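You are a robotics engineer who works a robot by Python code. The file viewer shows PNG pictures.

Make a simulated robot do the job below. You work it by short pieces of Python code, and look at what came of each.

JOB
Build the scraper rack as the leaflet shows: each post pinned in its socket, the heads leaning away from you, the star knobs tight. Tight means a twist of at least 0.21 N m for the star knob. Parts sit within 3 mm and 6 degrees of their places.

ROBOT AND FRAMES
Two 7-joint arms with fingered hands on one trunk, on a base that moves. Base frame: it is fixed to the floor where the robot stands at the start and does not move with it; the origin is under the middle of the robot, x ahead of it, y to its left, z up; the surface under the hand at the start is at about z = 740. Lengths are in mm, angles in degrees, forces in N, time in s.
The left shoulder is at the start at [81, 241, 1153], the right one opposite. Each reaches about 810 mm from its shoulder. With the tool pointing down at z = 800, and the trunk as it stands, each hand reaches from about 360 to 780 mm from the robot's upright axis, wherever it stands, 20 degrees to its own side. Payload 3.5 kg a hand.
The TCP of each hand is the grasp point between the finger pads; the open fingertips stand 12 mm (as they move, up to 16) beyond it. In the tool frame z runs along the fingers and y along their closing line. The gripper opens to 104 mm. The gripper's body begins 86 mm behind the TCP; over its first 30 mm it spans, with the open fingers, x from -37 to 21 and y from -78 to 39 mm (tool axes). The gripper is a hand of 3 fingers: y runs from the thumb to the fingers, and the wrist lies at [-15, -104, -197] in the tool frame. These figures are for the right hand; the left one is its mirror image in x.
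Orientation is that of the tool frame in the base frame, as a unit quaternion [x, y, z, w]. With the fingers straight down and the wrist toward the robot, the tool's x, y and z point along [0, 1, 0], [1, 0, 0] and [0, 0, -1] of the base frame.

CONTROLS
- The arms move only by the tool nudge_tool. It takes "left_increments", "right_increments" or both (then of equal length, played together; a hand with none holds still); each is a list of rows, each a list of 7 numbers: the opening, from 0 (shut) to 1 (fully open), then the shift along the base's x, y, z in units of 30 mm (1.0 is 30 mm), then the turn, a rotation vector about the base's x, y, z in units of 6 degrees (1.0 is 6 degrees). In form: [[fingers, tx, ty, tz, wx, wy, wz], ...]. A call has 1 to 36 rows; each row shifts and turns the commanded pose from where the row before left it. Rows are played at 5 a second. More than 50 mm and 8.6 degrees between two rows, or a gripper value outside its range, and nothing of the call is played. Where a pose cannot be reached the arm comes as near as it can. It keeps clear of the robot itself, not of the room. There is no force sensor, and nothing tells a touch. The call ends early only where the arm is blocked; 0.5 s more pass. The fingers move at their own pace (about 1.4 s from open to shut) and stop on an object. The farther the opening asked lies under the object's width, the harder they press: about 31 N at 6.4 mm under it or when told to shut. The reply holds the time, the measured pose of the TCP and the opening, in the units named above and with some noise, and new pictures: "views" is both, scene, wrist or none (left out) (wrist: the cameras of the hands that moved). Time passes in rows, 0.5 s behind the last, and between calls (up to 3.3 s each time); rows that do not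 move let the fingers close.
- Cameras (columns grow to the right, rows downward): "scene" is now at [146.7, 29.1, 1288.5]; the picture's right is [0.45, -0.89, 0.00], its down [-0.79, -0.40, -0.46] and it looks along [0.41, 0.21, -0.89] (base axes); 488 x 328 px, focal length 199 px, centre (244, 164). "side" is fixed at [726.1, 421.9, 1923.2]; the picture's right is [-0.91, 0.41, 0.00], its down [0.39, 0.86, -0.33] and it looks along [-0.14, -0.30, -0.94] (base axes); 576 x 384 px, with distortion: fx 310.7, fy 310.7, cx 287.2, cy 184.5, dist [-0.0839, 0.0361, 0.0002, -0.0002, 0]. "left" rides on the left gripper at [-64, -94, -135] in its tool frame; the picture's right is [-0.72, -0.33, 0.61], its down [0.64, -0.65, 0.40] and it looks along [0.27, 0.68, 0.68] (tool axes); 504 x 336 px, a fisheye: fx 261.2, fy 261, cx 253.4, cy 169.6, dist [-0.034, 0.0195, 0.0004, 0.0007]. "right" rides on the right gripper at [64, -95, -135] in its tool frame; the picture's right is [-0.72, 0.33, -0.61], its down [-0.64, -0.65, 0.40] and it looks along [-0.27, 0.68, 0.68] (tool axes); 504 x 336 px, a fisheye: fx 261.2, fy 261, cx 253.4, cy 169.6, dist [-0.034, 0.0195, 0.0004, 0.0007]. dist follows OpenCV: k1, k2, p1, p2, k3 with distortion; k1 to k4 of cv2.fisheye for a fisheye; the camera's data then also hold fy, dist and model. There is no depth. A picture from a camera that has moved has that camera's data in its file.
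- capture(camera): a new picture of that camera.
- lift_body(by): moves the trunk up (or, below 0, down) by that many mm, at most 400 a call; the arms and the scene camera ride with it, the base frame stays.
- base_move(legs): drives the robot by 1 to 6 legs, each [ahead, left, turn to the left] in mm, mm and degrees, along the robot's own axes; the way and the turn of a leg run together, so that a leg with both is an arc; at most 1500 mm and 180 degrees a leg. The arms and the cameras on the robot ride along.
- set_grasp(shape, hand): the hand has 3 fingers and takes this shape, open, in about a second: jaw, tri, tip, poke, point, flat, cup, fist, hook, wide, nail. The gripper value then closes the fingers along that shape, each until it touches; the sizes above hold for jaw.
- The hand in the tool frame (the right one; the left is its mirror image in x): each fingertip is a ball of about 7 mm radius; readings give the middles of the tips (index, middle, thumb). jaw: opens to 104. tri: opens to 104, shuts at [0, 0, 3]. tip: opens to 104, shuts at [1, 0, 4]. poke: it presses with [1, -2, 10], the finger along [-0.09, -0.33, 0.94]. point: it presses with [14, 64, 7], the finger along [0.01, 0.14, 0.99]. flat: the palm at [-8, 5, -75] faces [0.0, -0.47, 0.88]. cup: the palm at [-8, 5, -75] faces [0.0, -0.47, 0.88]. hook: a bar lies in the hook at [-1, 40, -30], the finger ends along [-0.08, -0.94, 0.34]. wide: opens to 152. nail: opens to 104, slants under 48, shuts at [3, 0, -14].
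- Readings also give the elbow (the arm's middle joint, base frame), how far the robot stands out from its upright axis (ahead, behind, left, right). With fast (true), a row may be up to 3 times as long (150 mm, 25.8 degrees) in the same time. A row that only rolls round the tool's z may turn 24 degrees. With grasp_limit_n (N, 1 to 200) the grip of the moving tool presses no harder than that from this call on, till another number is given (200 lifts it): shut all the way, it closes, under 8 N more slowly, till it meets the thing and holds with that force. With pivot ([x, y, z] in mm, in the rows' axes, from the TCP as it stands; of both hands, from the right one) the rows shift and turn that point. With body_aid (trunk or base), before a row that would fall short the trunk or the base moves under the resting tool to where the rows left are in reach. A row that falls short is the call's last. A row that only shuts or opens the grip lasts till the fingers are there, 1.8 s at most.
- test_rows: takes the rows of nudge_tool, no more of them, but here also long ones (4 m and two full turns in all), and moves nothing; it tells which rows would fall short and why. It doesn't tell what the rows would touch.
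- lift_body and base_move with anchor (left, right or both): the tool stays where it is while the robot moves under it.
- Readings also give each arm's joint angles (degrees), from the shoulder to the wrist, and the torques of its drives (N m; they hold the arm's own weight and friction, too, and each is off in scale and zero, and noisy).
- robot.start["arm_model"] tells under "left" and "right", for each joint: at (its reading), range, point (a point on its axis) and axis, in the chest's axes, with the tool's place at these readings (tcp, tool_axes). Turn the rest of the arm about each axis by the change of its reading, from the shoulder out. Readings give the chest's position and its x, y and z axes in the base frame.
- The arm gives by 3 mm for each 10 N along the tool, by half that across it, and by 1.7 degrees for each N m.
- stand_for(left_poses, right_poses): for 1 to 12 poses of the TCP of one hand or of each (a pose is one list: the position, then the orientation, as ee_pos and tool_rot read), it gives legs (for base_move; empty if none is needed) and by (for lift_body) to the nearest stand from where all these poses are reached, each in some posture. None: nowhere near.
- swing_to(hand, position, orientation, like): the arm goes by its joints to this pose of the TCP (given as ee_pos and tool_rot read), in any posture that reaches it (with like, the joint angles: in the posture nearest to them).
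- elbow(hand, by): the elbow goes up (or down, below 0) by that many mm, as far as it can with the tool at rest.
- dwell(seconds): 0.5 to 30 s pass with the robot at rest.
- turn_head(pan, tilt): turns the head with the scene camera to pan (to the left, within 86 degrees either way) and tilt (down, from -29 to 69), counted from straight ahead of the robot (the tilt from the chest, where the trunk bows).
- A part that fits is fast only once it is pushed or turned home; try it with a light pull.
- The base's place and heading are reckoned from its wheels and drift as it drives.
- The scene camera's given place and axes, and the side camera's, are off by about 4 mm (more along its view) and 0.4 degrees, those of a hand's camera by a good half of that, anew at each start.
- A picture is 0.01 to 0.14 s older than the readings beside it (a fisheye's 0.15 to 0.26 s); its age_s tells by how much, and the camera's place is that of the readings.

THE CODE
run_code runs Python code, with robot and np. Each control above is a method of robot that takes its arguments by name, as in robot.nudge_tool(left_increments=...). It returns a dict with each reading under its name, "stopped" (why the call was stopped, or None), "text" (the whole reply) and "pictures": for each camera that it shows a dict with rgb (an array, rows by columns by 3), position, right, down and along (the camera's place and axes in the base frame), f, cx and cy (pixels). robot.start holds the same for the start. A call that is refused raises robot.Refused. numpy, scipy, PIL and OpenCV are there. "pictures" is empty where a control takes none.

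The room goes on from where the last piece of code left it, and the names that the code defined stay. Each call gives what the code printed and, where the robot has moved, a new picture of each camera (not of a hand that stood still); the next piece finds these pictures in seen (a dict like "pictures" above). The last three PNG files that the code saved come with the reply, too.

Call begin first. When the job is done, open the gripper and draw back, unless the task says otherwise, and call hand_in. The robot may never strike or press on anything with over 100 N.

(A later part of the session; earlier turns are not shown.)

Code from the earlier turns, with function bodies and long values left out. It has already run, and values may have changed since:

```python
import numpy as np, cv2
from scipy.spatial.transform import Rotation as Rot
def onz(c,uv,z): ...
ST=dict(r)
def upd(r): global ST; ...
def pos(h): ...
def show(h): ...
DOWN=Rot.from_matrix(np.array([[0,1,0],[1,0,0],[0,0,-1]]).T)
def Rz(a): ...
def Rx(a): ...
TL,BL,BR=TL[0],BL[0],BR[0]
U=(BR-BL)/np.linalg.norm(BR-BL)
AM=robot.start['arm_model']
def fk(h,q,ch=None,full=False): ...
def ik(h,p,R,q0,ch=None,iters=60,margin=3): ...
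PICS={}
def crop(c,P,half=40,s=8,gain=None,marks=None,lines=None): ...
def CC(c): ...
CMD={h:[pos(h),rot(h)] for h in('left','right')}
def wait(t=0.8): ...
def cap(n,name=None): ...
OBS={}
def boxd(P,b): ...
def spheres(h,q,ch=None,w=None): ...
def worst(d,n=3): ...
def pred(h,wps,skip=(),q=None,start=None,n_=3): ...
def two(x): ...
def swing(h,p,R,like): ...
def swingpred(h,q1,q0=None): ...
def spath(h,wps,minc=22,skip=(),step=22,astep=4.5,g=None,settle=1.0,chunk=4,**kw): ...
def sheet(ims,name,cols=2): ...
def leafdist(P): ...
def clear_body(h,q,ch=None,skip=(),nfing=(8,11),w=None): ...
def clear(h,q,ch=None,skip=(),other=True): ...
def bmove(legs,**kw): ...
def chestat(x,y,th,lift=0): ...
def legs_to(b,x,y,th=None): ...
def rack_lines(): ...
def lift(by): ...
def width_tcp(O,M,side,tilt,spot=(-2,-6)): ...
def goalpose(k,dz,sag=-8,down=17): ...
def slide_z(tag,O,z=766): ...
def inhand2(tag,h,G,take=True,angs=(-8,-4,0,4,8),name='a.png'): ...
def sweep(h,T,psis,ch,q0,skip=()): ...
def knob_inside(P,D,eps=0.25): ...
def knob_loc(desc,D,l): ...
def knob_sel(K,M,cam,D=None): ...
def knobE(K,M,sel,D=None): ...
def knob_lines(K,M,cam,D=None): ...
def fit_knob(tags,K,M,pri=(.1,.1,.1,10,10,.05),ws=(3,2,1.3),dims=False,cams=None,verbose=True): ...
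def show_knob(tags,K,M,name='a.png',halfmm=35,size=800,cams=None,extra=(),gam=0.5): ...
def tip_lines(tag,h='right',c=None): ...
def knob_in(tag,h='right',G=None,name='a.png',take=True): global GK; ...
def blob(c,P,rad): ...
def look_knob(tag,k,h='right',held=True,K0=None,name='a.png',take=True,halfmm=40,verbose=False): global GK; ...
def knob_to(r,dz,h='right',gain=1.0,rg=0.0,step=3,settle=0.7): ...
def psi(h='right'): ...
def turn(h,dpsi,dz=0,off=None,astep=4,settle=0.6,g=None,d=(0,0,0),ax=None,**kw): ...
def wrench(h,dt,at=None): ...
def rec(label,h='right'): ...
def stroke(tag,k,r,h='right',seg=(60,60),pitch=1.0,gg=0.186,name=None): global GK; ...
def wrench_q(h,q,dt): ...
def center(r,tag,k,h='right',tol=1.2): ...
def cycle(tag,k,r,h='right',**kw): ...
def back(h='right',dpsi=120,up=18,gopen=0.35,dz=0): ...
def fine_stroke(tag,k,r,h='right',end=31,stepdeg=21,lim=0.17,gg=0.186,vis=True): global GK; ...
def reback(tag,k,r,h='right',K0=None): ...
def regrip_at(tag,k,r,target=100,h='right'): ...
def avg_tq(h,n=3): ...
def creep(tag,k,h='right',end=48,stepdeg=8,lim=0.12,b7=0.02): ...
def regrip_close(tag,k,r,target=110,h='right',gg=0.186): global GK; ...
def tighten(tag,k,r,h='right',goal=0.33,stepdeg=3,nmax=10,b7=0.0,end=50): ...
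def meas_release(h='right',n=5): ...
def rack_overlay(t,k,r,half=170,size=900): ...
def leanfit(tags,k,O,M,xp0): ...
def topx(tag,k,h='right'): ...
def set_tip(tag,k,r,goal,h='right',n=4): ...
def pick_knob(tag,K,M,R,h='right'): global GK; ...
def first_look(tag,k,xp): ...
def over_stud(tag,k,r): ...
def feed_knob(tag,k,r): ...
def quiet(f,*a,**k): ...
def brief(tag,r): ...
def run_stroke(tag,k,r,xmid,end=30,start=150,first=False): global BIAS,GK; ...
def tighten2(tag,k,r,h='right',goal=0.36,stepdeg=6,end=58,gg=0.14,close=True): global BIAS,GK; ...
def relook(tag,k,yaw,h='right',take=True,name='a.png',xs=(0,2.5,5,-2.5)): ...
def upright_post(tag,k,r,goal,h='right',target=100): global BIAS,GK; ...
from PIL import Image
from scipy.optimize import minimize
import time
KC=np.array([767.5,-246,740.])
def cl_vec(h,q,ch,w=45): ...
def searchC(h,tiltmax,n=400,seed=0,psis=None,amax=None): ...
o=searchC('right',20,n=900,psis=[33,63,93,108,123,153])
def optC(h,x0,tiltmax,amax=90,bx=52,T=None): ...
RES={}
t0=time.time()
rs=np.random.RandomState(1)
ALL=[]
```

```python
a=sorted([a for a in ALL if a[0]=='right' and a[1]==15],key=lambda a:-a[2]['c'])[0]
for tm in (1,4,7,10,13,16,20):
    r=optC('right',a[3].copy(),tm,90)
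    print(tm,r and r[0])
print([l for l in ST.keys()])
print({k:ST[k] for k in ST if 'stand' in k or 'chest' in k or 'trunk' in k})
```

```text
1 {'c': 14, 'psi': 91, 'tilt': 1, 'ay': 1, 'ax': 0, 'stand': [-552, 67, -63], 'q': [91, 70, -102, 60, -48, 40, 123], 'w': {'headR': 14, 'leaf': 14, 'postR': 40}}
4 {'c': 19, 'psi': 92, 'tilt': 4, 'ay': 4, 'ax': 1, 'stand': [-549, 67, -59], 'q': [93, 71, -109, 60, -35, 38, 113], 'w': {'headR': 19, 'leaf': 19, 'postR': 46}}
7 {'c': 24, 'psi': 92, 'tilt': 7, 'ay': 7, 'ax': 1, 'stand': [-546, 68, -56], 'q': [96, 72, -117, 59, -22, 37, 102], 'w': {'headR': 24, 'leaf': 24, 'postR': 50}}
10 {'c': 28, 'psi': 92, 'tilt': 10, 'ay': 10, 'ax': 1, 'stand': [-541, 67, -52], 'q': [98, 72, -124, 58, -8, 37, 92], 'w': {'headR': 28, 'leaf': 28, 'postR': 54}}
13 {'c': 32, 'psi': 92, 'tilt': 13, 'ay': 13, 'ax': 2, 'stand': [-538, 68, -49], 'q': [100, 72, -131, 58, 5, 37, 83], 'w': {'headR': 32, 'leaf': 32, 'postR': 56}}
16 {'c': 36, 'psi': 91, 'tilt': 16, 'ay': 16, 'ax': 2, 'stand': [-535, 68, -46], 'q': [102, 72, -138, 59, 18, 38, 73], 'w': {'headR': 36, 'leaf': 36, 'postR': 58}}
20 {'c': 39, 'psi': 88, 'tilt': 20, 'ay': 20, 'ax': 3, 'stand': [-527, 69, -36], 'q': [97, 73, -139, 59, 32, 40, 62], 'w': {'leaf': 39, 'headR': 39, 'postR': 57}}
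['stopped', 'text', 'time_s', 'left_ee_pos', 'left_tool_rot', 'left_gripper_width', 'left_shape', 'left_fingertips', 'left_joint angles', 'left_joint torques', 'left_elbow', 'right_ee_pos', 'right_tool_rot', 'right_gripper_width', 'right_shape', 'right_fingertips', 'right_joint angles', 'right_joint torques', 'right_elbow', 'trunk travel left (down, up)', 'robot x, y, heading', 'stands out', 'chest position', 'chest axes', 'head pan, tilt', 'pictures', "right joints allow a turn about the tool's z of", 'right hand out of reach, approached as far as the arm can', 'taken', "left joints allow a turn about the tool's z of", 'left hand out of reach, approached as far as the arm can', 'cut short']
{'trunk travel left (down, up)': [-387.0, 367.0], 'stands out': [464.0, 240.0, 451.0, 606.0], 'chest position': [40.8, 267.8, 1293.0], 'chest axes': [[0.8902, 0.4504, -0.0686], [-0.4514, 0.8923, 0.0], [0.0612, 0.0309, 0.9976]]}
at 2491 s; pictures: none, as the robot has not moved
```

```python
def Rtilt(ps,ay): return Rz(ps)*DOWN*Rx(-ay)
Rc=Rtilt(93,11); print(Rc.as_matrix().round(2))
for bx in (52,42,32):
    r=optC('right',a[3].copy(),11,90,bx=bx); print(bx,r[0])
def bestq(h,p,R,ch,q0,skip=(),n=9):
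    out=[]; lo,hi=np.array(AM[h]['range']).T
    for j3 in np.linspace(-140,-40,n):
        q=np.array(q0,float); q[2]=j3; q[0]=q0[0]+(q0[2]-j3)*0.8
        q,e=ik(h,p,R,q,ch,margin=6)
        if e<1: out.append((min(cl_vec(h,q,ch).values()),q.round().astype(int).tolist(),{k:round(v) for k,v in worst(cl_vec(h,q,ch),2).items()}))
    out.sort(key=lambda a:-a[0]); return out
ch=chestat(42,-541,67,-50)
for x in bestq('right',KC+[0,0,21],Rc,ch,[98,72,-124,58,-8,37,92]): print(x)
for T in [(760,-430),(740,-430),(720,-450),(740,-480),(700,-480)]:
    for ps in (33,63,93):
        o1=bestq('right',np.r_[T,762],Rz(ps)*DOWN,ch,[98,72,-124,58,-8,37,92+93-ps],n=4); o2=bestq('right',np.r_[T,762],Rz(ps)*DOWN,ch,[98,72,-124,58,140,-37,-60+93-ps],n=4)
        print(T,ps,o1[:1],o2[:1])
```

```text
[[-1.  -0.1 -0. ]
 [-0.1  1.   0.2]
 [ 0.   0.2 -1. ]]
52 {'c': 30, 'psi': 92, 'tilt': 11, 'ay': 11, 'ax': 2, 'stand': [-541, 68, -51], 'q': [99, 72, -127, 58, -4, 37, 89], 'w': {'headR': 30, 'leaf': 30, 'postR': 55}}
42 {'c': 26, 'psi': 91, 'tilt': 11, 'ay': 11, 'ax': 2, 'stand': [-531, 67, -63], 'q': [109, 71, -139, 59, 2, 37, 87], 'w': {'headR': 26, 'leaf': 26, 'postR': 51}}
32 {'c': 21, 'psi': 89, 'tilt': 11, 'ay': 11, 'ax': 2, 'stand': [-526, 67, -62], 'q': [108, 71, -139, 57, 4, 38, 86], 'w': {'headR': 21, 'leaf': 21, 'postR': 48}}
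(np.float64(23.946270715042132), [100, 68, -132, 55, 3, 38, 84], {'headR': 24, 'leaf': 27})
(np.float64(22.550122089360258), [96, 70, -124, 54, -3, 38, 87], {'leaf': 23, 'headR': 25})
(np.float64(17.707134907269946), [91, 70, -115, 54, -10, 39, 91], {'leaf': 18, 'headR': 26})
(np.float64(12.560194034201302), [85, 71, -106, 54, -17, 39, 94], {'leaf': 13, 'headR': 26})
(np.float64(7.266005799170415), [79, 72, -96, 54, -23, 40, 97], {'leaf': 7, 'headR': 27})
(np.float64(1.7760566376231282), [73, 72, -86, 54, -29, 41, 100], {'leaf': 2, 'headR': 27})
(np.float64(-3.704163515888723), [67, 71, -77, 54, -35, 42, 103], {'leaf': -4, 'headR': 27})
(np.float64(-9.089413203307437), [62, 71, -68, 54, -40, 43, 105], {'leaf': -9, 'headR': 27})
(np.float64(-14.401097857996469), [57, 70, -60, 54, -45, 44, 107], {'leaf': -14, 'headR': 28})
(760, -430) 33 [(np.float64(60.82934248432984), [-19, 120, -39, 102, -21, -18, 166], {'headR': 61, 'postR': 74})] [(np.float64(60.76570677333133), [61, 103, -87, 102, 44, -27, 72], {'headR': 61, 'leaf': 73})]
(760, -430) 63 [(np.float64(80.04940439936314), [16, 105, -56, 90, 3, 10, 99], {'leaf': 80, 'headR': 102})] [(np.float64(77.0706708047305), [28, 104, -64, 90, 158, -11, -59], {'leaf': 77, 'headR': 102})]
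(760, -430) 93 [(np.float64(60.14562139749158), [19, 97, -51, 73, -15, 40, 87], {'leaf': 60, 'rail': 85})] [(np.float64(57.33899272817365), [40, 96, -68, 73, 158, -41, -88], {'leaf': 57, 'rail': 85})]
(740, -430) 33 [(np.float64(60.12648392393939), [-8, 117, -43, 107, -4, -20, 143], {'headR': 60, 'postR': 74})] [(np.float64(60.029917517504714), [99, 106, -116, 107, 43, -36, 63], {'headR': 60, 'leaf': 66})]
(740, -430) 63 [(np.float64(84.57268837505868), [20, 107, -60, 96, 9, 6, 92], {'leaf': 85, 'rail': 88})] [(np.float64(82.25965119853714), [29, 106, -67, 96, 158, -7, -59], {'leaf': 82, 'rail': 88})]
(740, -430) 93 [(np.float64(67.12154992686085), [14, 101, -51, 80, -6, 35, 82], {'rail': 67, 'leaf': 70})] [(np.float64(64.02209781595866), [46, 98, -75, 80, 158, -37, -87], {'leaf': 64, 'rail': 67})]
(720, -450) 33 [(np.float64(74.2488917893686), [13, 112, -59, 112, 5, -23, 125], {'headR': 74, 'leaf': 74})] [(np.float64(74.20707342491038), [-29, 131, -44, 112, 143, 33, 11], {'headR': 74, 'leaf': 82})]
(720, -450) 63 [(np.float64(82.53475024919089), [43, 108, -80, 101, -30, 5, 126], {'rail': 83, 'leaf': 89})] [(np.float64(82.52751633456195), [41, 108, -79, 101, 158, -5, -61], {'rail': 83, 'leaf': 89})]
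(720, -450) 93 [(np.float64(63.38107536854902), [10, 107, -56, 86, 11, 33, 67], {'rail': 63, 'leaf': 82})] [(np.float64(63.340056935316056), [57, 103, -88, 86, 158, -34, -89], {'rail': 63, 'leaf': 73})]
(740, -480) 33 [(np.float64(89.63213835826534), [-3, 118, -56, 108, -29, -20, 165], {'leaf': 90, 'headR': 97})] [(np.float64(91.36287229144949), [-9, 120, -53, 108, 145, 22, -4], {'leaf': 91, 'headR': 97})]
(740, -480) 63 [(np.float64(92.7415433818689), [28, 110, -75, 96, 33, 12, 67], {'leaf': 93, 'rail': 117})] [(np.float64(88.4980970192689), [55, 109, -91, 96, 158, -11, -66], {'nbleaf': 88, 'leaf': 89})]
(740, -480) 93 [(np.float64(79.51911963293128), [8, 106, -59, 79, 16, 40, 63], {'leaf': 80, 'rail': 99})] [(np.float64(71.08193923668654), [70, 103, -99, 79, 158, -41, -92], {'leaf': 71, 'nbleaf': 84})]
(700, -480) 33 [(np.float64(63.00380879706532), [-4, 120, -57, 117, -26, -28, 164], {'leaf': 63, 'headR': 101})] [(np.float64(63.74150239655336), [-11, 123, -54, 117, 149, 30, -8], {'leaf': 64, 'headR': 101})]
(700, -480) 63 [(np.float64(88.94162733798453), [41, 113, -85, 106, 43, 5, 52], {'leaf': 89, 'rail': 93})] [(np.float64(87.41396292491777), [54, 112, -93, 106, 157, -4, -65], {'leaf': 87, 'nbleaf': 92})]
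(700, -480) 93 [(np.float64(78.20814386991977), [10, 111, -64, 92, 26, 34, 53], {'rail': 78, 'leaf': 92})] [(np.float64(78.20233915424798), [66, 108, -98, 92, 158, -33, -92], {'rail': 78, 'nbleaf': 78})]
at 2491 s; pictures: none, as the robot has not moved
```

```python
print(CMD['left'][0],pos('left'),pos('right'))
pl=CMD['left'][0]+np.array([-40,60,130.])
print(pred('left',[(pl,CMD['left'][1])]))
spath('left',[(pl,CMD['left'][1])],minc=30)
# predicted clearance along the drive
def drivecheck(way,lf,n=8):
    for h in('left','right'):
        W={}; q=np.array(ST[h+'_joint angles'])
        for s0,s1 in zip(way[:-1],way[1:]):
            for t in np.linspace(0,1,n):
                s=np.array(s0)+(np.array(s1)-np.array(s0))*t
                for k,v in clear(h,q,chestat(*s,lf),other=False).items(): W[k]=min(W.get(k,1e9),v)
        print(h,worst(W,4))
b=list(ST['robot x, y, heading']); print(b)
drivecheck([b,[-10,-100,b[2]],[-10,-100,67],[-10,-538,67],[48,-538,67]],130)
```

```text
[ 391.   344.1 1087.4] [ 391.4  343.2 1087.4] [ 520.1  151.  1142.3]
({'arm': 219, 'headL': 220, 'postL': 261}, 0, [79, 50, -75, 127, -76, 38, -38])
left clear {'arm': 228, 'headL': 257, 'postL': 299} q [78.9, 50.2, -74.1, 126.8, -75.1, 38.3, -38.1]
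[19.8, 256.7, 26.7]
left {'headL': 272, 'leaf': 297, 'postL': 297, 'headM': 305}
right {'headL': 97, 'headM': 107, 'leaf': 114, 'postL': 120}
at 2494 s; pictures: scene, left, side
```

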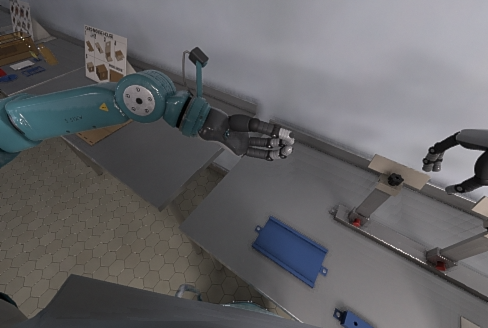

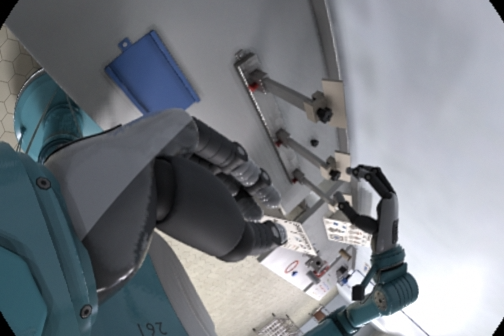

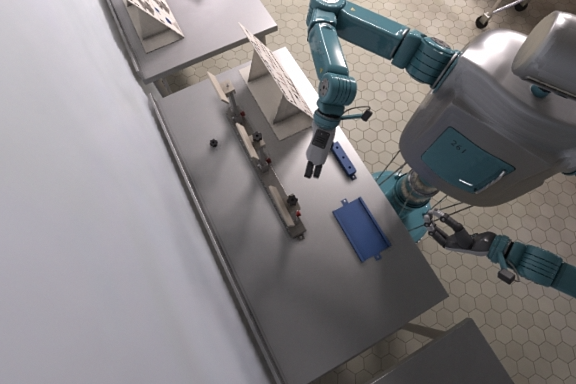

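```python
c=cap('side','s_pre')
for uv in [(482,23),(521,6)]: print(onz(c,uv,30))
r=upd(robot.turn_head(pan=-80,tilt=35))
Image.fromarray(r['pictures']['scene']['rgb']).resize((1464,984),Image.LANCZOS).save('scene_now.png')
```

```text
[-1604.   -806.2    30. ]
[-2041.2  -830.1    30. ]
at 2496 s; pictures: scene, side, scene_now.png
```

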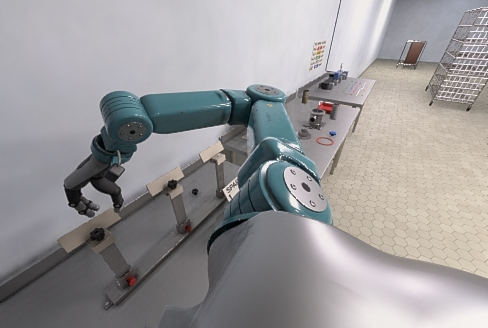

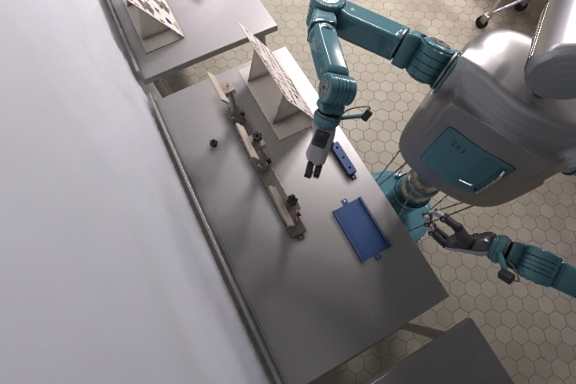

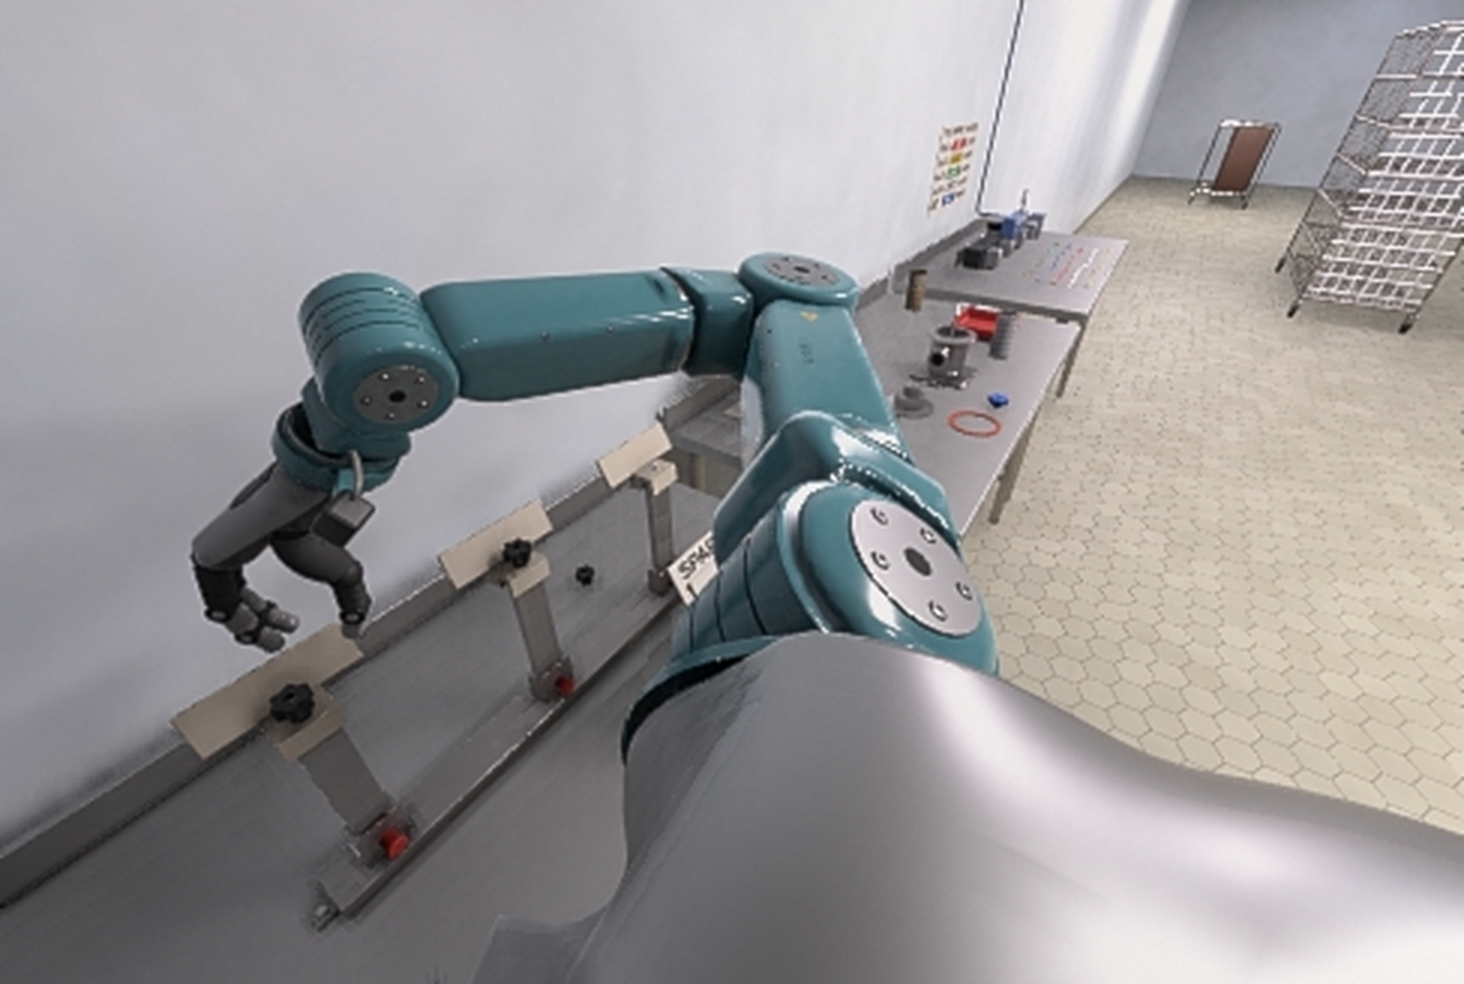

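```python
upd(robot.turn_head(pan=-45,tilt=45))
b=list(ST['robot x, y, heading'])
r=bmove(legs_to(b,-10,-120,67))
b=list(ST['robot x, y, heading'])
r=bmove(legs_to(b,-10,-538))
show('right'); show('left')
```

```text
base [-9.4, -114.2, 67.1] []
base [-15.3, -555.2, 67.1] []
right pos [ 437.8 -309.6 1141. ] w 36.5 x [-0.985, 0.171, 0.0] y [0.171, 0.985, 0.0] z [0.0, 0.0, -1.0] 
   q [125.2, 86.3, -111.4, 132.5, 76.8, -65.3, 36.9] tq [7.52, -2.93, 7.51, -0.55, -0.22, 0.39, -0.01] elb [522.1, -680.3, 1306.5] t 2506.4
left pos [ 144.7 -225.3 1218.7] w 9.8 x [-0.467, -0.851, -0.241] y [0.255, 0.131, -0.958] z [0.847, -0.509, 0.156] 
   q [79.0, 50.2, -74.2, 126.8, -75.1, 38.3, -38.0] tq [10.37, 0.65, 5.51, -0.06, 0.13, -0.66, -0.13] elb [-331.7, -143.6, 1242.2] t 2506.4
at 2506 s; pictures: scene, right, left, side
```

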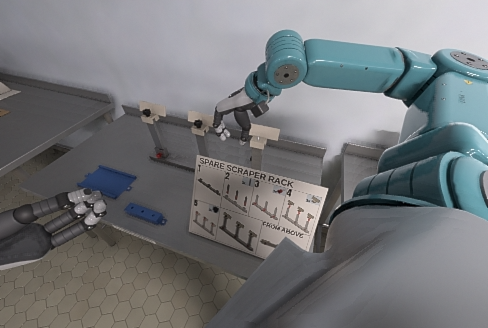

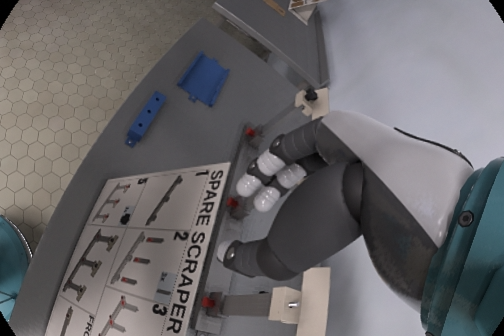

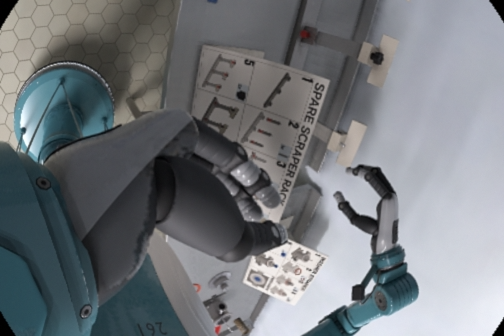

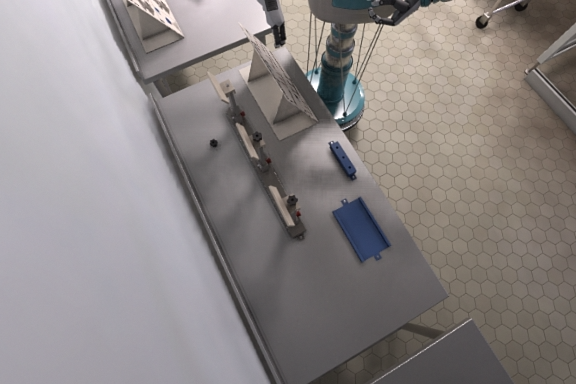

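```python
cap('right','dr1'); cap('left','dl1')
Xh=np.cross([0,0,1],U); Xh/=np.linalg.norm(Xh); Xh*=np.sign(Xh[0])
def leaf_lines():
    A=BL; B=BL+U*420; T=Xh*149+[0,0,265]
    return [[A,B],[A,A+T],[A+T,B+T],[B,B+T]]
def box_lines(b):
    c,M,hs=b; L=[]
    import itertools
    for ax in range(3):
        o=[i for i in range(3) if i!=ax]
        for s in itertools.product((-1,1),repeat=2):
            v=np.zeros(3); v[o[0]]=s[0]*hs[o[0]]; v[o[1]]=s[1]*hs[o[1]]; e=np.zeros(3); e[ax]=hs[ax]
            L.append([c+M@(v-e),c+M@(v+e)])
    return L
bb=ST['robot x, y, heading']
ring=[[np.array([bb[0]+240*np.cos(t),bb[1]+240*np.sin(t),z]) for t in np.linspace(0,6.29,40)] for z in (20,)]
LL=rack_lines()+leaf_lines()+box_lines(OBS['headR'])+ring
ims=[crop(CC(PICS['dr1']),(252,225),half=110,s=4,lines=LL),crop(CC(PICS['dl1']),(290,110),half=110,s=4,lines=LL)]
sheet(ims,'a.png',2)
sheet([crop(CC(PICS['dl1']),(100,110),half=90,s=6,lines=ring,marks=np.array([[331,-553,0.],[331,-553,300]]))],'b.png',1)
```

```text
crop origin 142 115 s 4
crop origin 180 0 s 4
crop origin 10 20 s 6
at 2506 s; pictures: a.png, b.png
```

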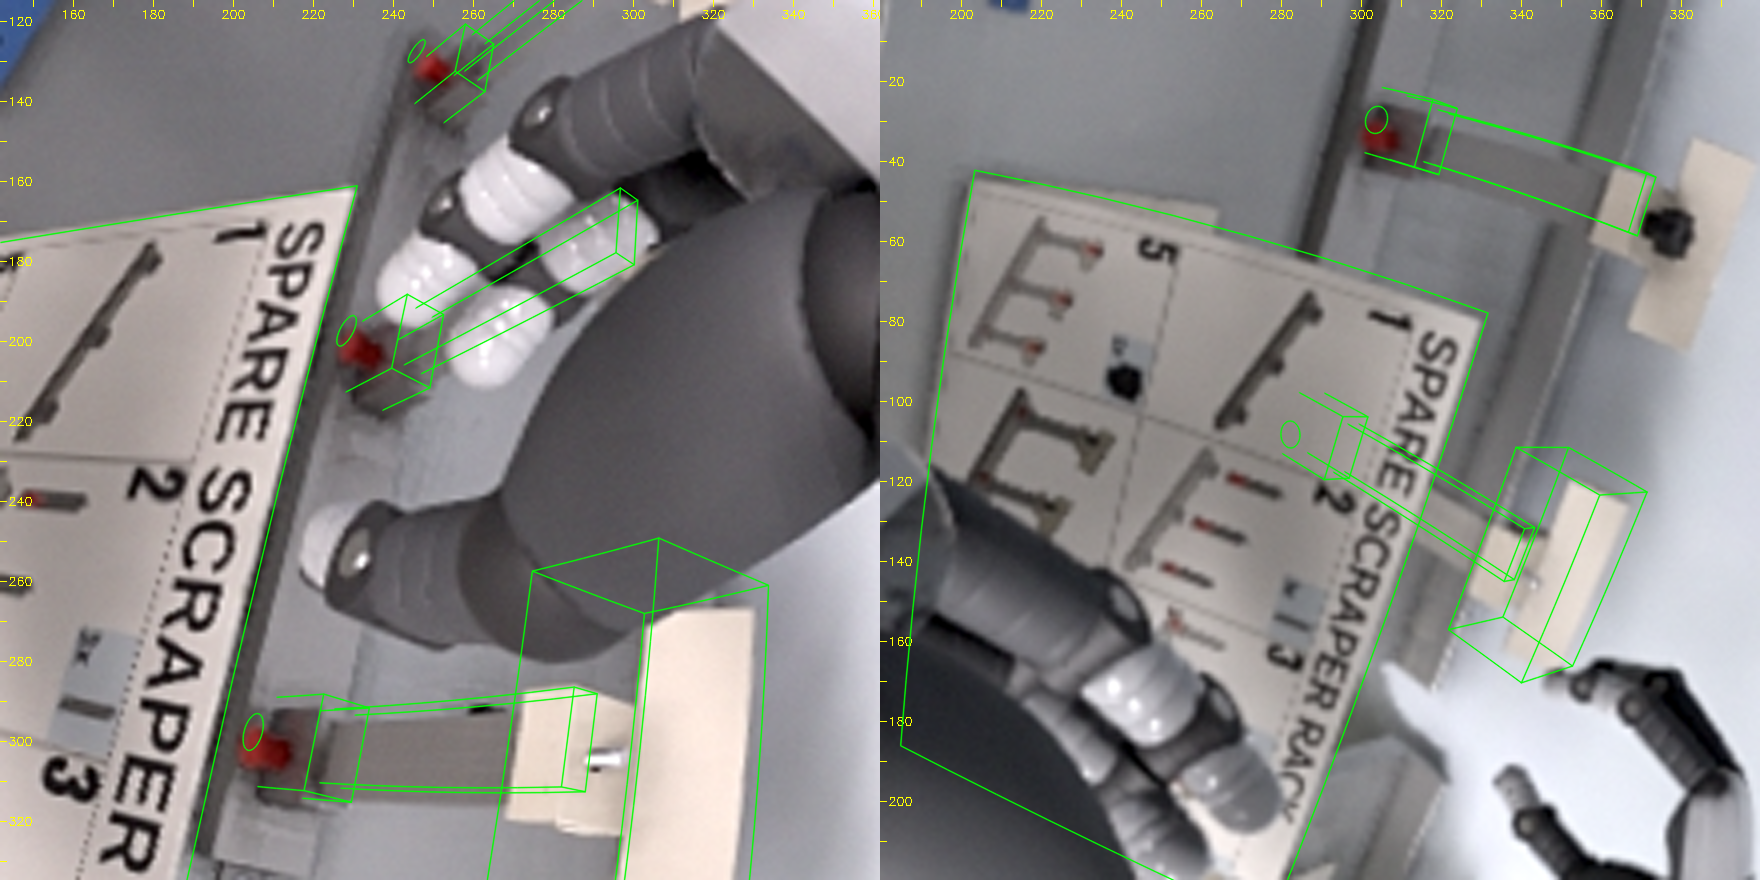

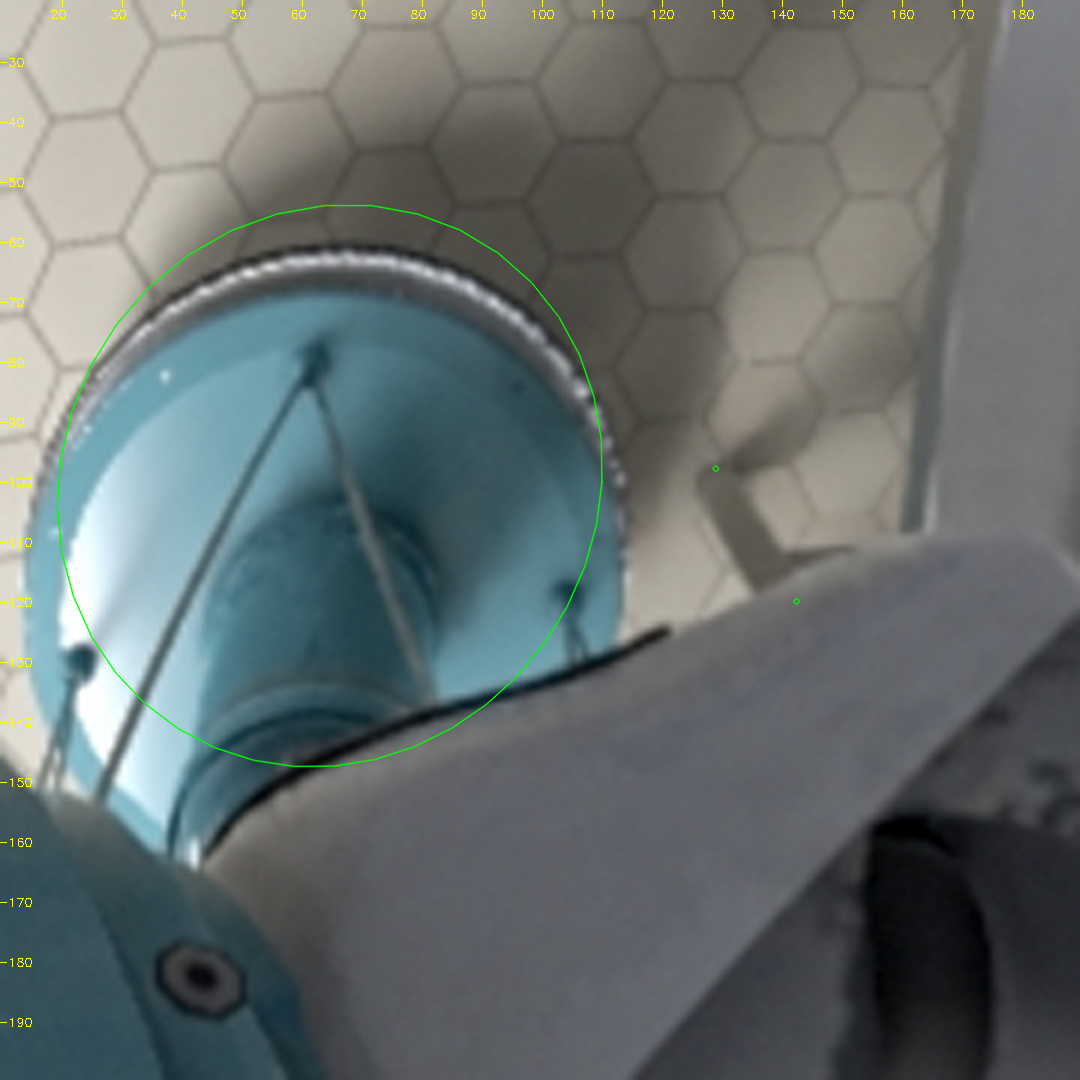

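```python
b=list(ST['robot x, y, heading'])
r=bmove(legs_to(b,48,-543))
b=list(ST['robot x, y, heading'])
chL=chestat(*b,-55)
qC=np.array([100,72,-128,58,-3,37,88.])
def chain(h,wps,q,ch,skip=('kC',)):
    p0,R0=wps[0]
    for p,R in wps[1:]:
        p=np.array(p,float); W={}; w=(R*R0.inv()).as_rotvec(); n=int(max(2,np.linalg.norm(p-p0)/20)); E=0
        for t in np.arange(1,n+1)/n:
            q,e=ik(h,p0+(p-p0)*t,Rot.from_rotvec(w*t)*R0,q,ch); E=max(E,e)
            for k,v in cl_vec(h,q,ch).items(): W[k]=min(W.get(k,1e9),round(v))
        print(p,round(E),worst(W),q.round().astype(int).tolist()); p0=p;R0=R
    return q
KCn=KC+[3,-7,0]
q,e=ik('right',KCn+[0,0,21],Rc,qC,chL); print(q.round(),e,worst(cl_vec('right',q,chL)))
q=chain('right',[(KCn+[0,0,21],Rc),(KCn+[0,0,70],Rc),([765,-350,810],Rc),([750,-450,850],Rc),([740,-460,945],Rc)],q,chL)
qh,e=ik('right',[740,-460,1130],Rc,q); print(qh.round(),e,swingpred('right',qh))
```

```text
base [47.0, -540.8, 66.8] []
[ 100.   71. -128.   58.   -3.   37.   87.] 0.059778236277858304 {'leaf': np.float64(25.316946316966053), 'headR': np.float64(32.524208951464644), 'postR': np.float64(59.84505577917142)}
[ 770.5 -253.   810. ] 0 {'headR': 22, 'leaf': 34, 'postR': 60} [115, 75, -134, 64, -16, 38, 99]
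[ 765. -350.  810.] 0 {'headR': 29, 'leaf': 37, 'postR': 74} [125, 94, -134, 74, -34, 44, 103]
[ 750. -450.  850.] 0 {'leaf': 41, 'nbleaf': 59, 'headR': 67} [123, 114, -114, 83, -53, 60, 110]
[ 740. -460.  945.] 0 {'headR': 54, 'nbleaf': 57, 'leaf': 63} [119, 115, -94, 88, -58, 72, 123]
[ 116.  107. -101.   82.  -60.   70.  125.] 0.09408507016246195 {'headR': 112, 'leaf': 118, 'nbleaf': 129}
at 2509 s; pictures: scene, right, left, side
```

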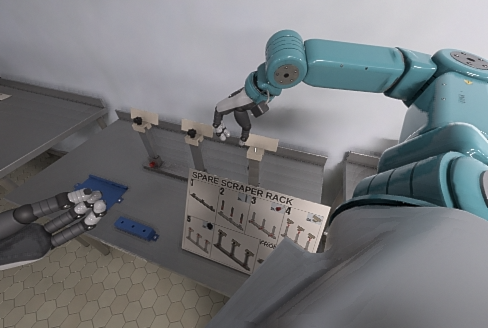

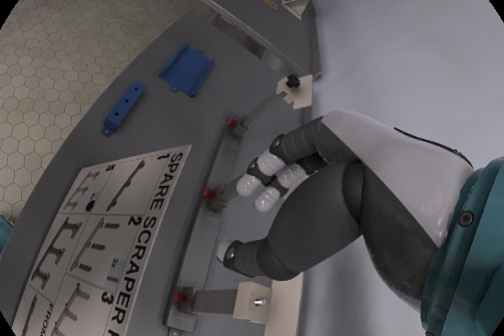

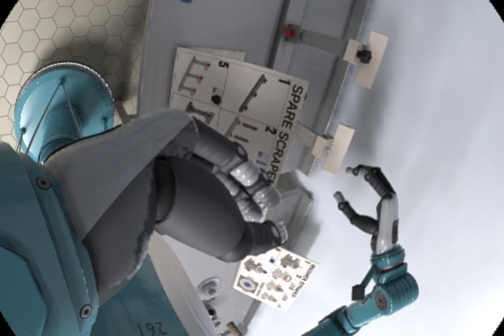

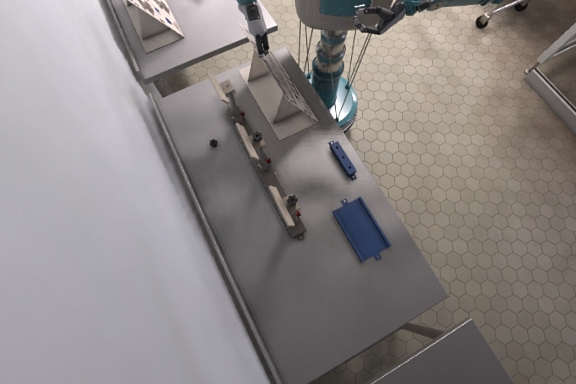

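```python
try:
    r=swing('right',[740,-460,1130],Rc,qh)
    print(worst(clear('right',ST['right_joint angles'])))
except robot.Refused as e: print(e)
```

```text
swing err (array([-0.1, -0.4, -0.2]), array([ 0. , -0. , -0.1]))
right pos [ 739.9 -460.4 1129.8] w 36.6 x [-0.999, -0.05, -0.001] y [-0.049, 0.98, 0.191] z [-0.009, 0.191, -0.982] 
   q [104.4, 107.1, -92.3, 82.3, -55.3, 67.5, 123.5] tq [2.71, -1.72, 8.55, 0.41, 0.5, -0.46, 0.03] elb [538.5, -763.7, 1270.0] t 2513.4
{'headR': 110, 'nbleaf': 136, 'wall': 152}
at 2513 s; pictures: scene, right, side
```

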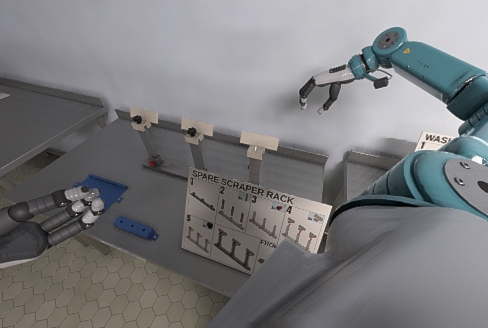

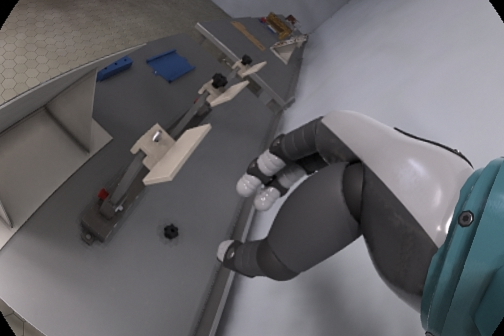

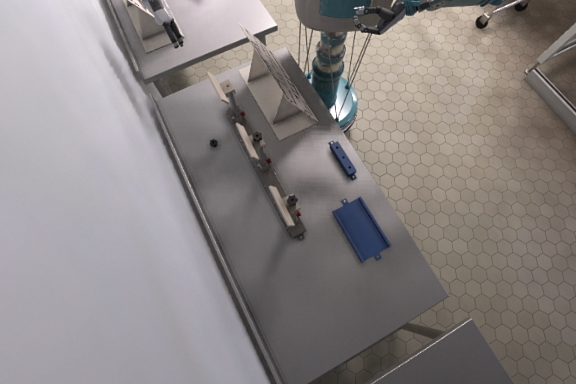

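```python
r=upd(robot.elbow(hand='right',by=40)); wait(0.5); show('right')
lift(-100); show('right'); print(worst(clear('right',ST['right_joint angles'])),worst(clear('left',ST['left_joint angles'])))
cap('right','dr2')
LL=rack_lines()+leaf_lines()+box_lines(OBS['headR'])+knob_lines(KC,Rz(3.3).as_matrix())
sheet([crop(CC(PICS['dr2']),(130,150),half=130,s=5,lines=LL)],'a.png',1)
```

```text
right pos [ 740.  -460.5 1129.8] w 36.6 x [-0.999, -0.05, -0.001] y [-0.049, 0.98, 0.191] z [-0.009, 0.191, -0.982] 
   q [77.4, 107.9, -76.5, 82.3, -43.1, 60.8, 117.1] tq [3.48, 2.69, 8.46, -0.25, 0.52, -0.37, 0.01] elb [535.4, -766.2, 1310.7] t 2515.3
trunk [-279.0, 475.0] [ 206.7 -213.4 1118.2] [ 740.2 -460.8 1030.6] []
right pos [ 740.2 -460.8 1030.6] w 36.6 x [-0.999, -0.053, 0.003] y [-0.051, 0.981, 0.187] z [-0.013, 0.187, -0.982] 
   q [41.5, 118.8, -62.5, 85.2, -9.6, 52.8, 94.3] tq [2.94, 7.51, 7.16, -2.05, 0.52, -0.1, 0.01] elb [530.3, -727.9, 1289.6] t 2518.0
{'headR': 62, 'postR': 130, 'wall': 149} {'leaf': 260, 'arm': 295, 'table': 323}
Traceback (most recent call last):
  File "code359", line 4, in <module>
    LL=rack_lines()+leaf_lines()+box_lines(OBS['headR'])+knob_lines(KC,Rz(3.3).as_matrix())
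                                                         ~~~~~~~~~~^^^^^^^^^^^^^^^^^^^^^^^^
TypeError: knob_lines() missing 1 required positional argument: 'cam'
at 2518 s; pictures: scene, right, left, side
```

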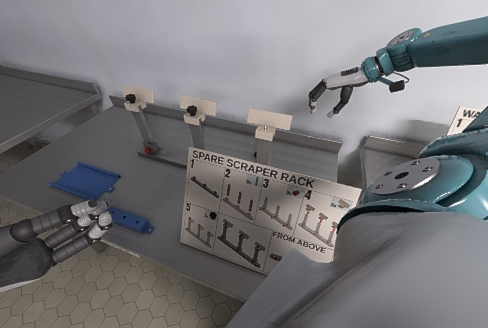

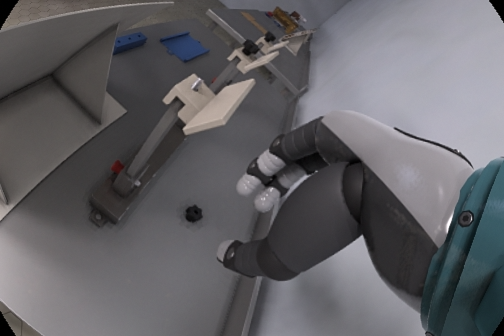

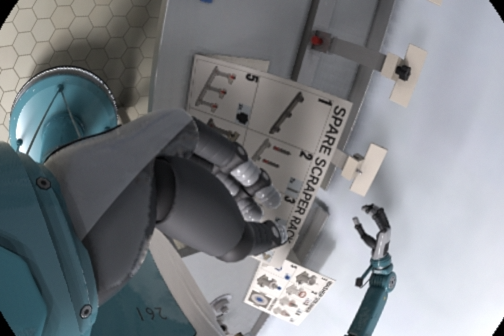

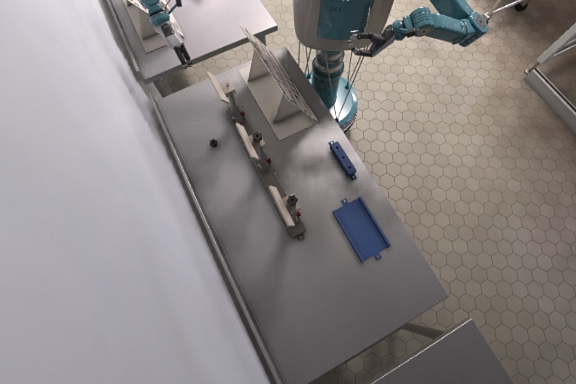

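```python
c=CC(PICS['dr2'])
LL=rack_lines()+leaf_lines()+box_lines(OBS['headR'])+knob_lines(KC,Rz(3.3).as_matrix(),c['position'])
sheet([crop(c,(130,140),half=140,s=5,lines=LL)],'a.png',1)
print(worst(clear_body('right',ST['right_joint angles']),4))
for z in (1030,990,945):
    for p in ([740,-460],[750,-480],[760,-500]):
        q,e=ik('right',p+[z],Rc,[105,110,-95,85,-55,65,120],chL); print(p,z,q.round(),worst(clear_body('right',q,chL),4))
```

```text
crop origin -10 0 s 5
{'headR7': 62, 'postR7': 130, 'wall0': 149, 'nbleaf-3': 165}
[740, -460] 1030 [108. 112. -73.  84. -56.  81. 130.] {'nbleaf-5': 56, 'headR7': 61, 'leaf-7': 74, 'postR7': 129}
[750, -480] 1030 [108. 112. -72.  80. -56.  84. 126.] {'nbleaf-5': 56, 'leaf-7': 74, 'headR7': 82, 'wall0': 142}
[760, -500] 1030 [107. 112. -71.  75. -56.  87. 123.] {'nbleaf-5': 56, 'leaf-7': 74, 'headR7': 103, 'wall0': 133}
[740, -460] 990 [108. 114. -81.  86. -54.  75. 125.] {'nbleaf-5': 55, 'headR7': 57, 'leaf-7': 76, 'postR7': 122}
[750, -480] 990 [108. 114. -80.  82. -54.  78. 122.] {'nbleaf-5': 55, 'leaf-7': 76, 'headR7': 78, 'wall0': 142}
[760, -500] 990 [108. 114. -80.  78. -53.  81. 118.] {'nbleaf-5': 55, 'leaf-7': 76, 'headR7': 100, 'wall0': 133}
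[740, -460] 945 [108. 115. -89.  88. -52.  68. 120.] {'nbleaf-5': 55, 'headR7': 57, 'leaf-7': 76, 'postR7': 122}
[750, -480] 945 [109. 116. -89.  83. -51.  71. 116.] {'nbleaf-5': 55, 'leaf-7': 77, 'headR7': 78, 'wall0': 142}
[760, -500] 945 [109. 116. -89.  79. -50.  75. 113.] {'nbleaf-4': 53, 'leaf-7': 77, 'headR7': 100, 'wall0': 133}
at 2518 s; pictures: a.png
```

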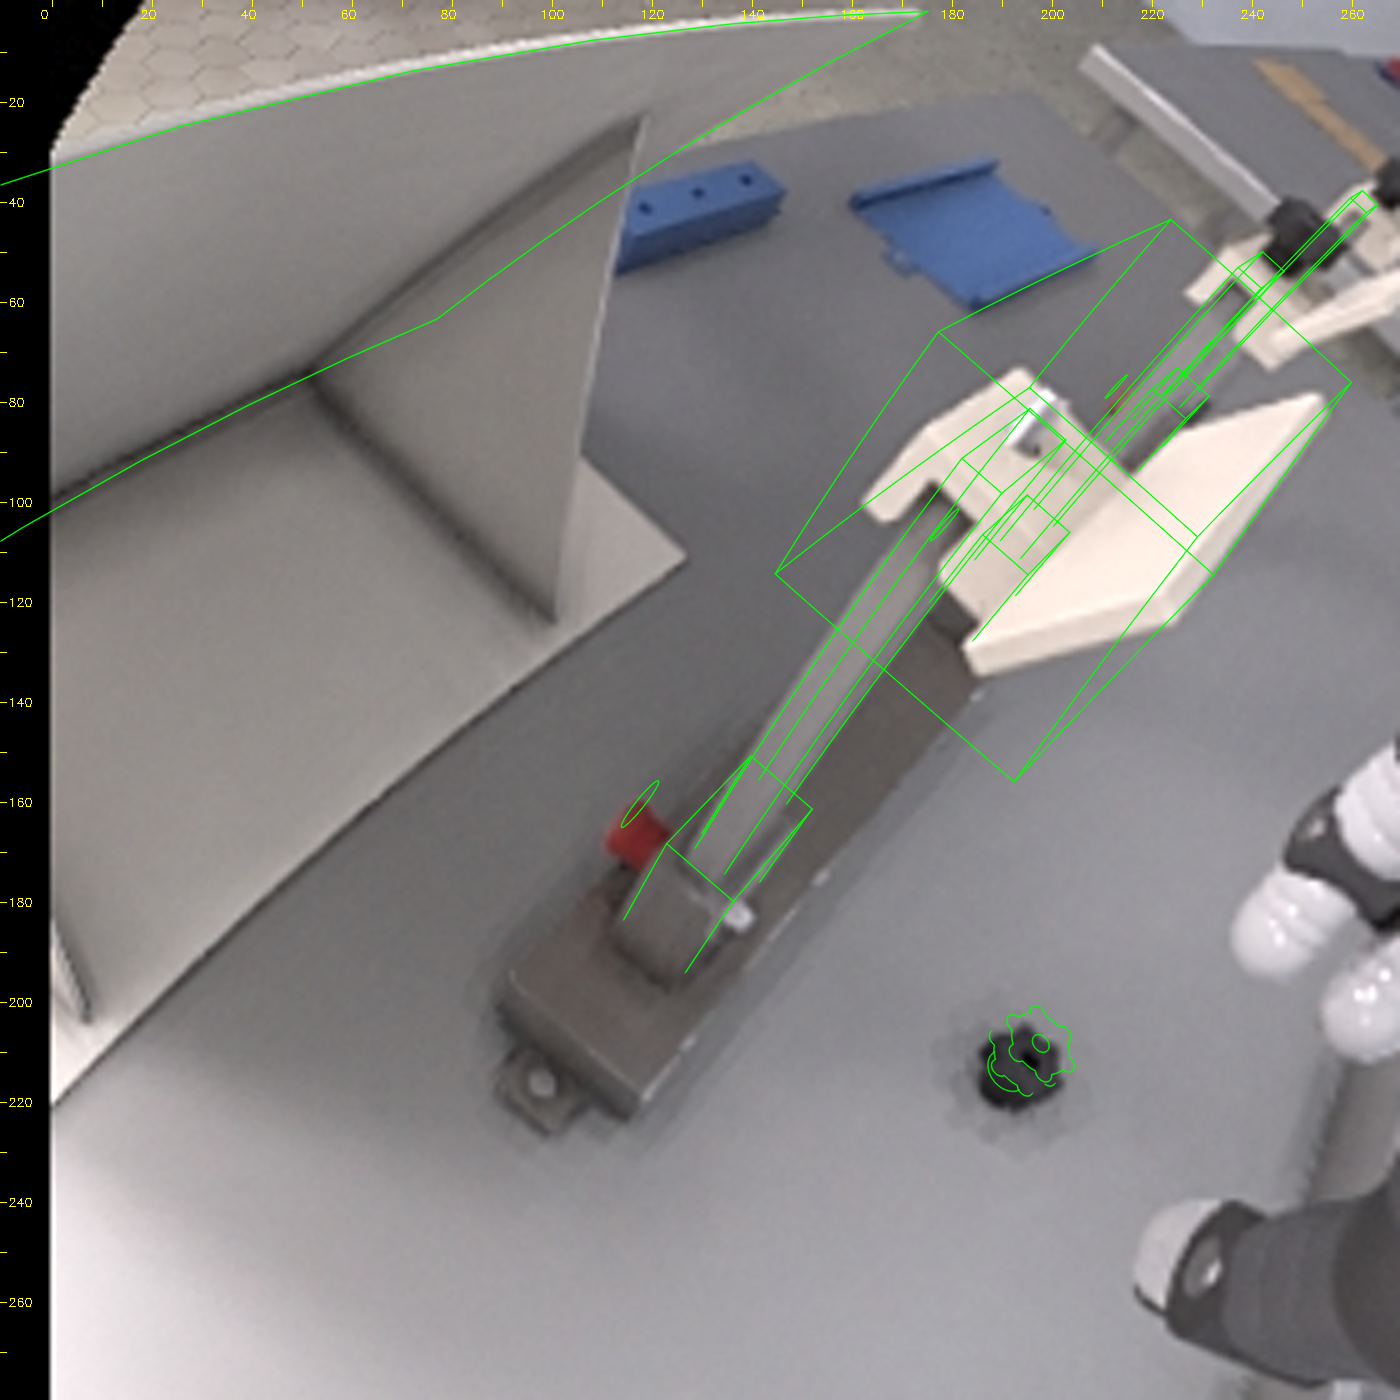

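```python
OBS0={k:v for k,v in OBS.items()}
for k in ('headR','postR','sockR','rail','headM','postM','sockM','pinR','kC'):
    c_,M_,h_=OBS0[k]; OBS[k]=(c_+np.array([2,-9,0]),M_,h_)
spath('right',[([750,-480,1030],Rc)],minc=30)
lift(-85); show('right'); print(worst(clear_body('right',ST['right_joint angles']),4),worst(clear('left',ST['left_joint angles'])))
print(ST['chest position'],chestat(*ST['robot x, y, heading'],-55)[0])
```

```text
right clear {'headR': 74, 'wall': 142, 'postR': 142} q [43.0, 118.6, -64.9, 81.6, -8.7, 55.9, 91.6]
trunk [-194.0, 560.0] [ 206.7 -212.9 1032.9] [ 750.6 -480.4  944.7] []
right pos [ 750.6 -480.4  944.7] w 36.6 x [-0.999, -0.052, -0.005] y [-0.052, 0.98, 0.193] z [-0.005, 0.193, -0.981] 
   q [37.7, 125.2, -69.2, 84.5, 8.3, 57.0, 77.4] tq [1.95, 8.28, 5.65, -2.66, 0.51, 0.08, 0.01] elb [529.9, -694.2, 1239.9] t 2522.1
{'headR7': 71, 'leaf-8': 117, 'nbleaf-3': 133, 'postR7': 136} {'leaf': 219, 'table': 240, 'pins': 267}
[81.3, -466.7, 1101.0] [  78.4 -467.2 1107. ]
at 2522 s; pictures: scene, right, left, side
```

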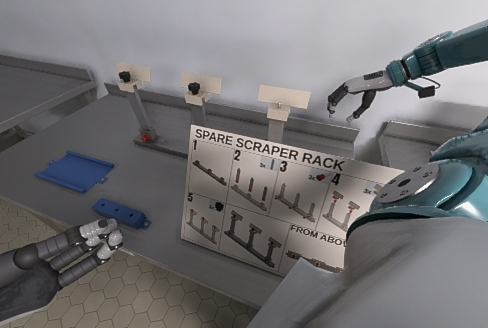

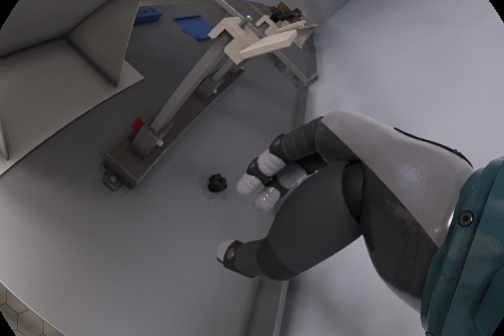

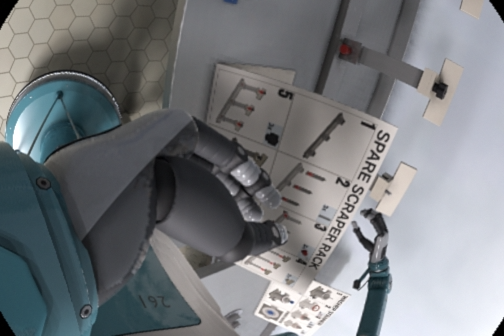

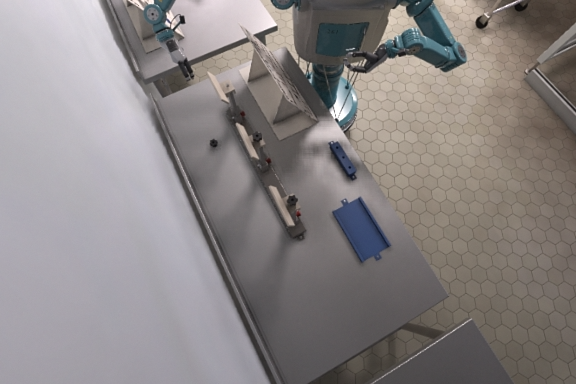

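```python
def st(h='right',skip=('kC',)):
    print(pos(h).round(),np.round(ST[h+'_joint angles']).astype(int).tolist(),'elb',np.round(ST[h+'_elbow']),'chest z',ST['chest position'][2],worst({k:v for k,v in clear_body(h,ST[h+'_joint angles'],skip=skip).items() if not k.startswith('table')},4))
upd(robot.elbow(hand='right',by=-50)); wait(0.5); st()
upd(robot.elbow(hand='right',by=-45)); wait(0.5); st()
spath('right',[([760,-470,850],Rc)],minc=30,step=15); st()
```

```text
[ 751. -480.  945.] [58, 121, -72, 84, -14, 58, 93] elb [ 525. -729. 1196.] chest z 1098.5 {'headR7': 68, 'nbleaf-4': 99, 'leaf-7': 105, 'postR7': 133}
[ 750. -480.  944.] [79, 118, -78, 84, -32, 62, 105] elb [ 523. -748. 1152.] chest z 1100.2 {'nbleaf-5': 68, 'headR7': 71, 'leaf-7': 92, 'postR7': 136}
right clear {'nbleaf': 59, 'leaf': 72, 'headR': 73} q [84.6, 111.3, -95.7, 79.8, -25.7, 53.9, 92.8]
[ 759. -470.  851.] [85, 111, -96, 80, -26, 54, 93] elb [ 548. -727. 1123.] chest z 1100.8 {'nbleaf-5': 60, 'leaf-7': 72, 'headR6': 88, 'wall0': 131}
at 2529 s; pictures: scene, right, side
```

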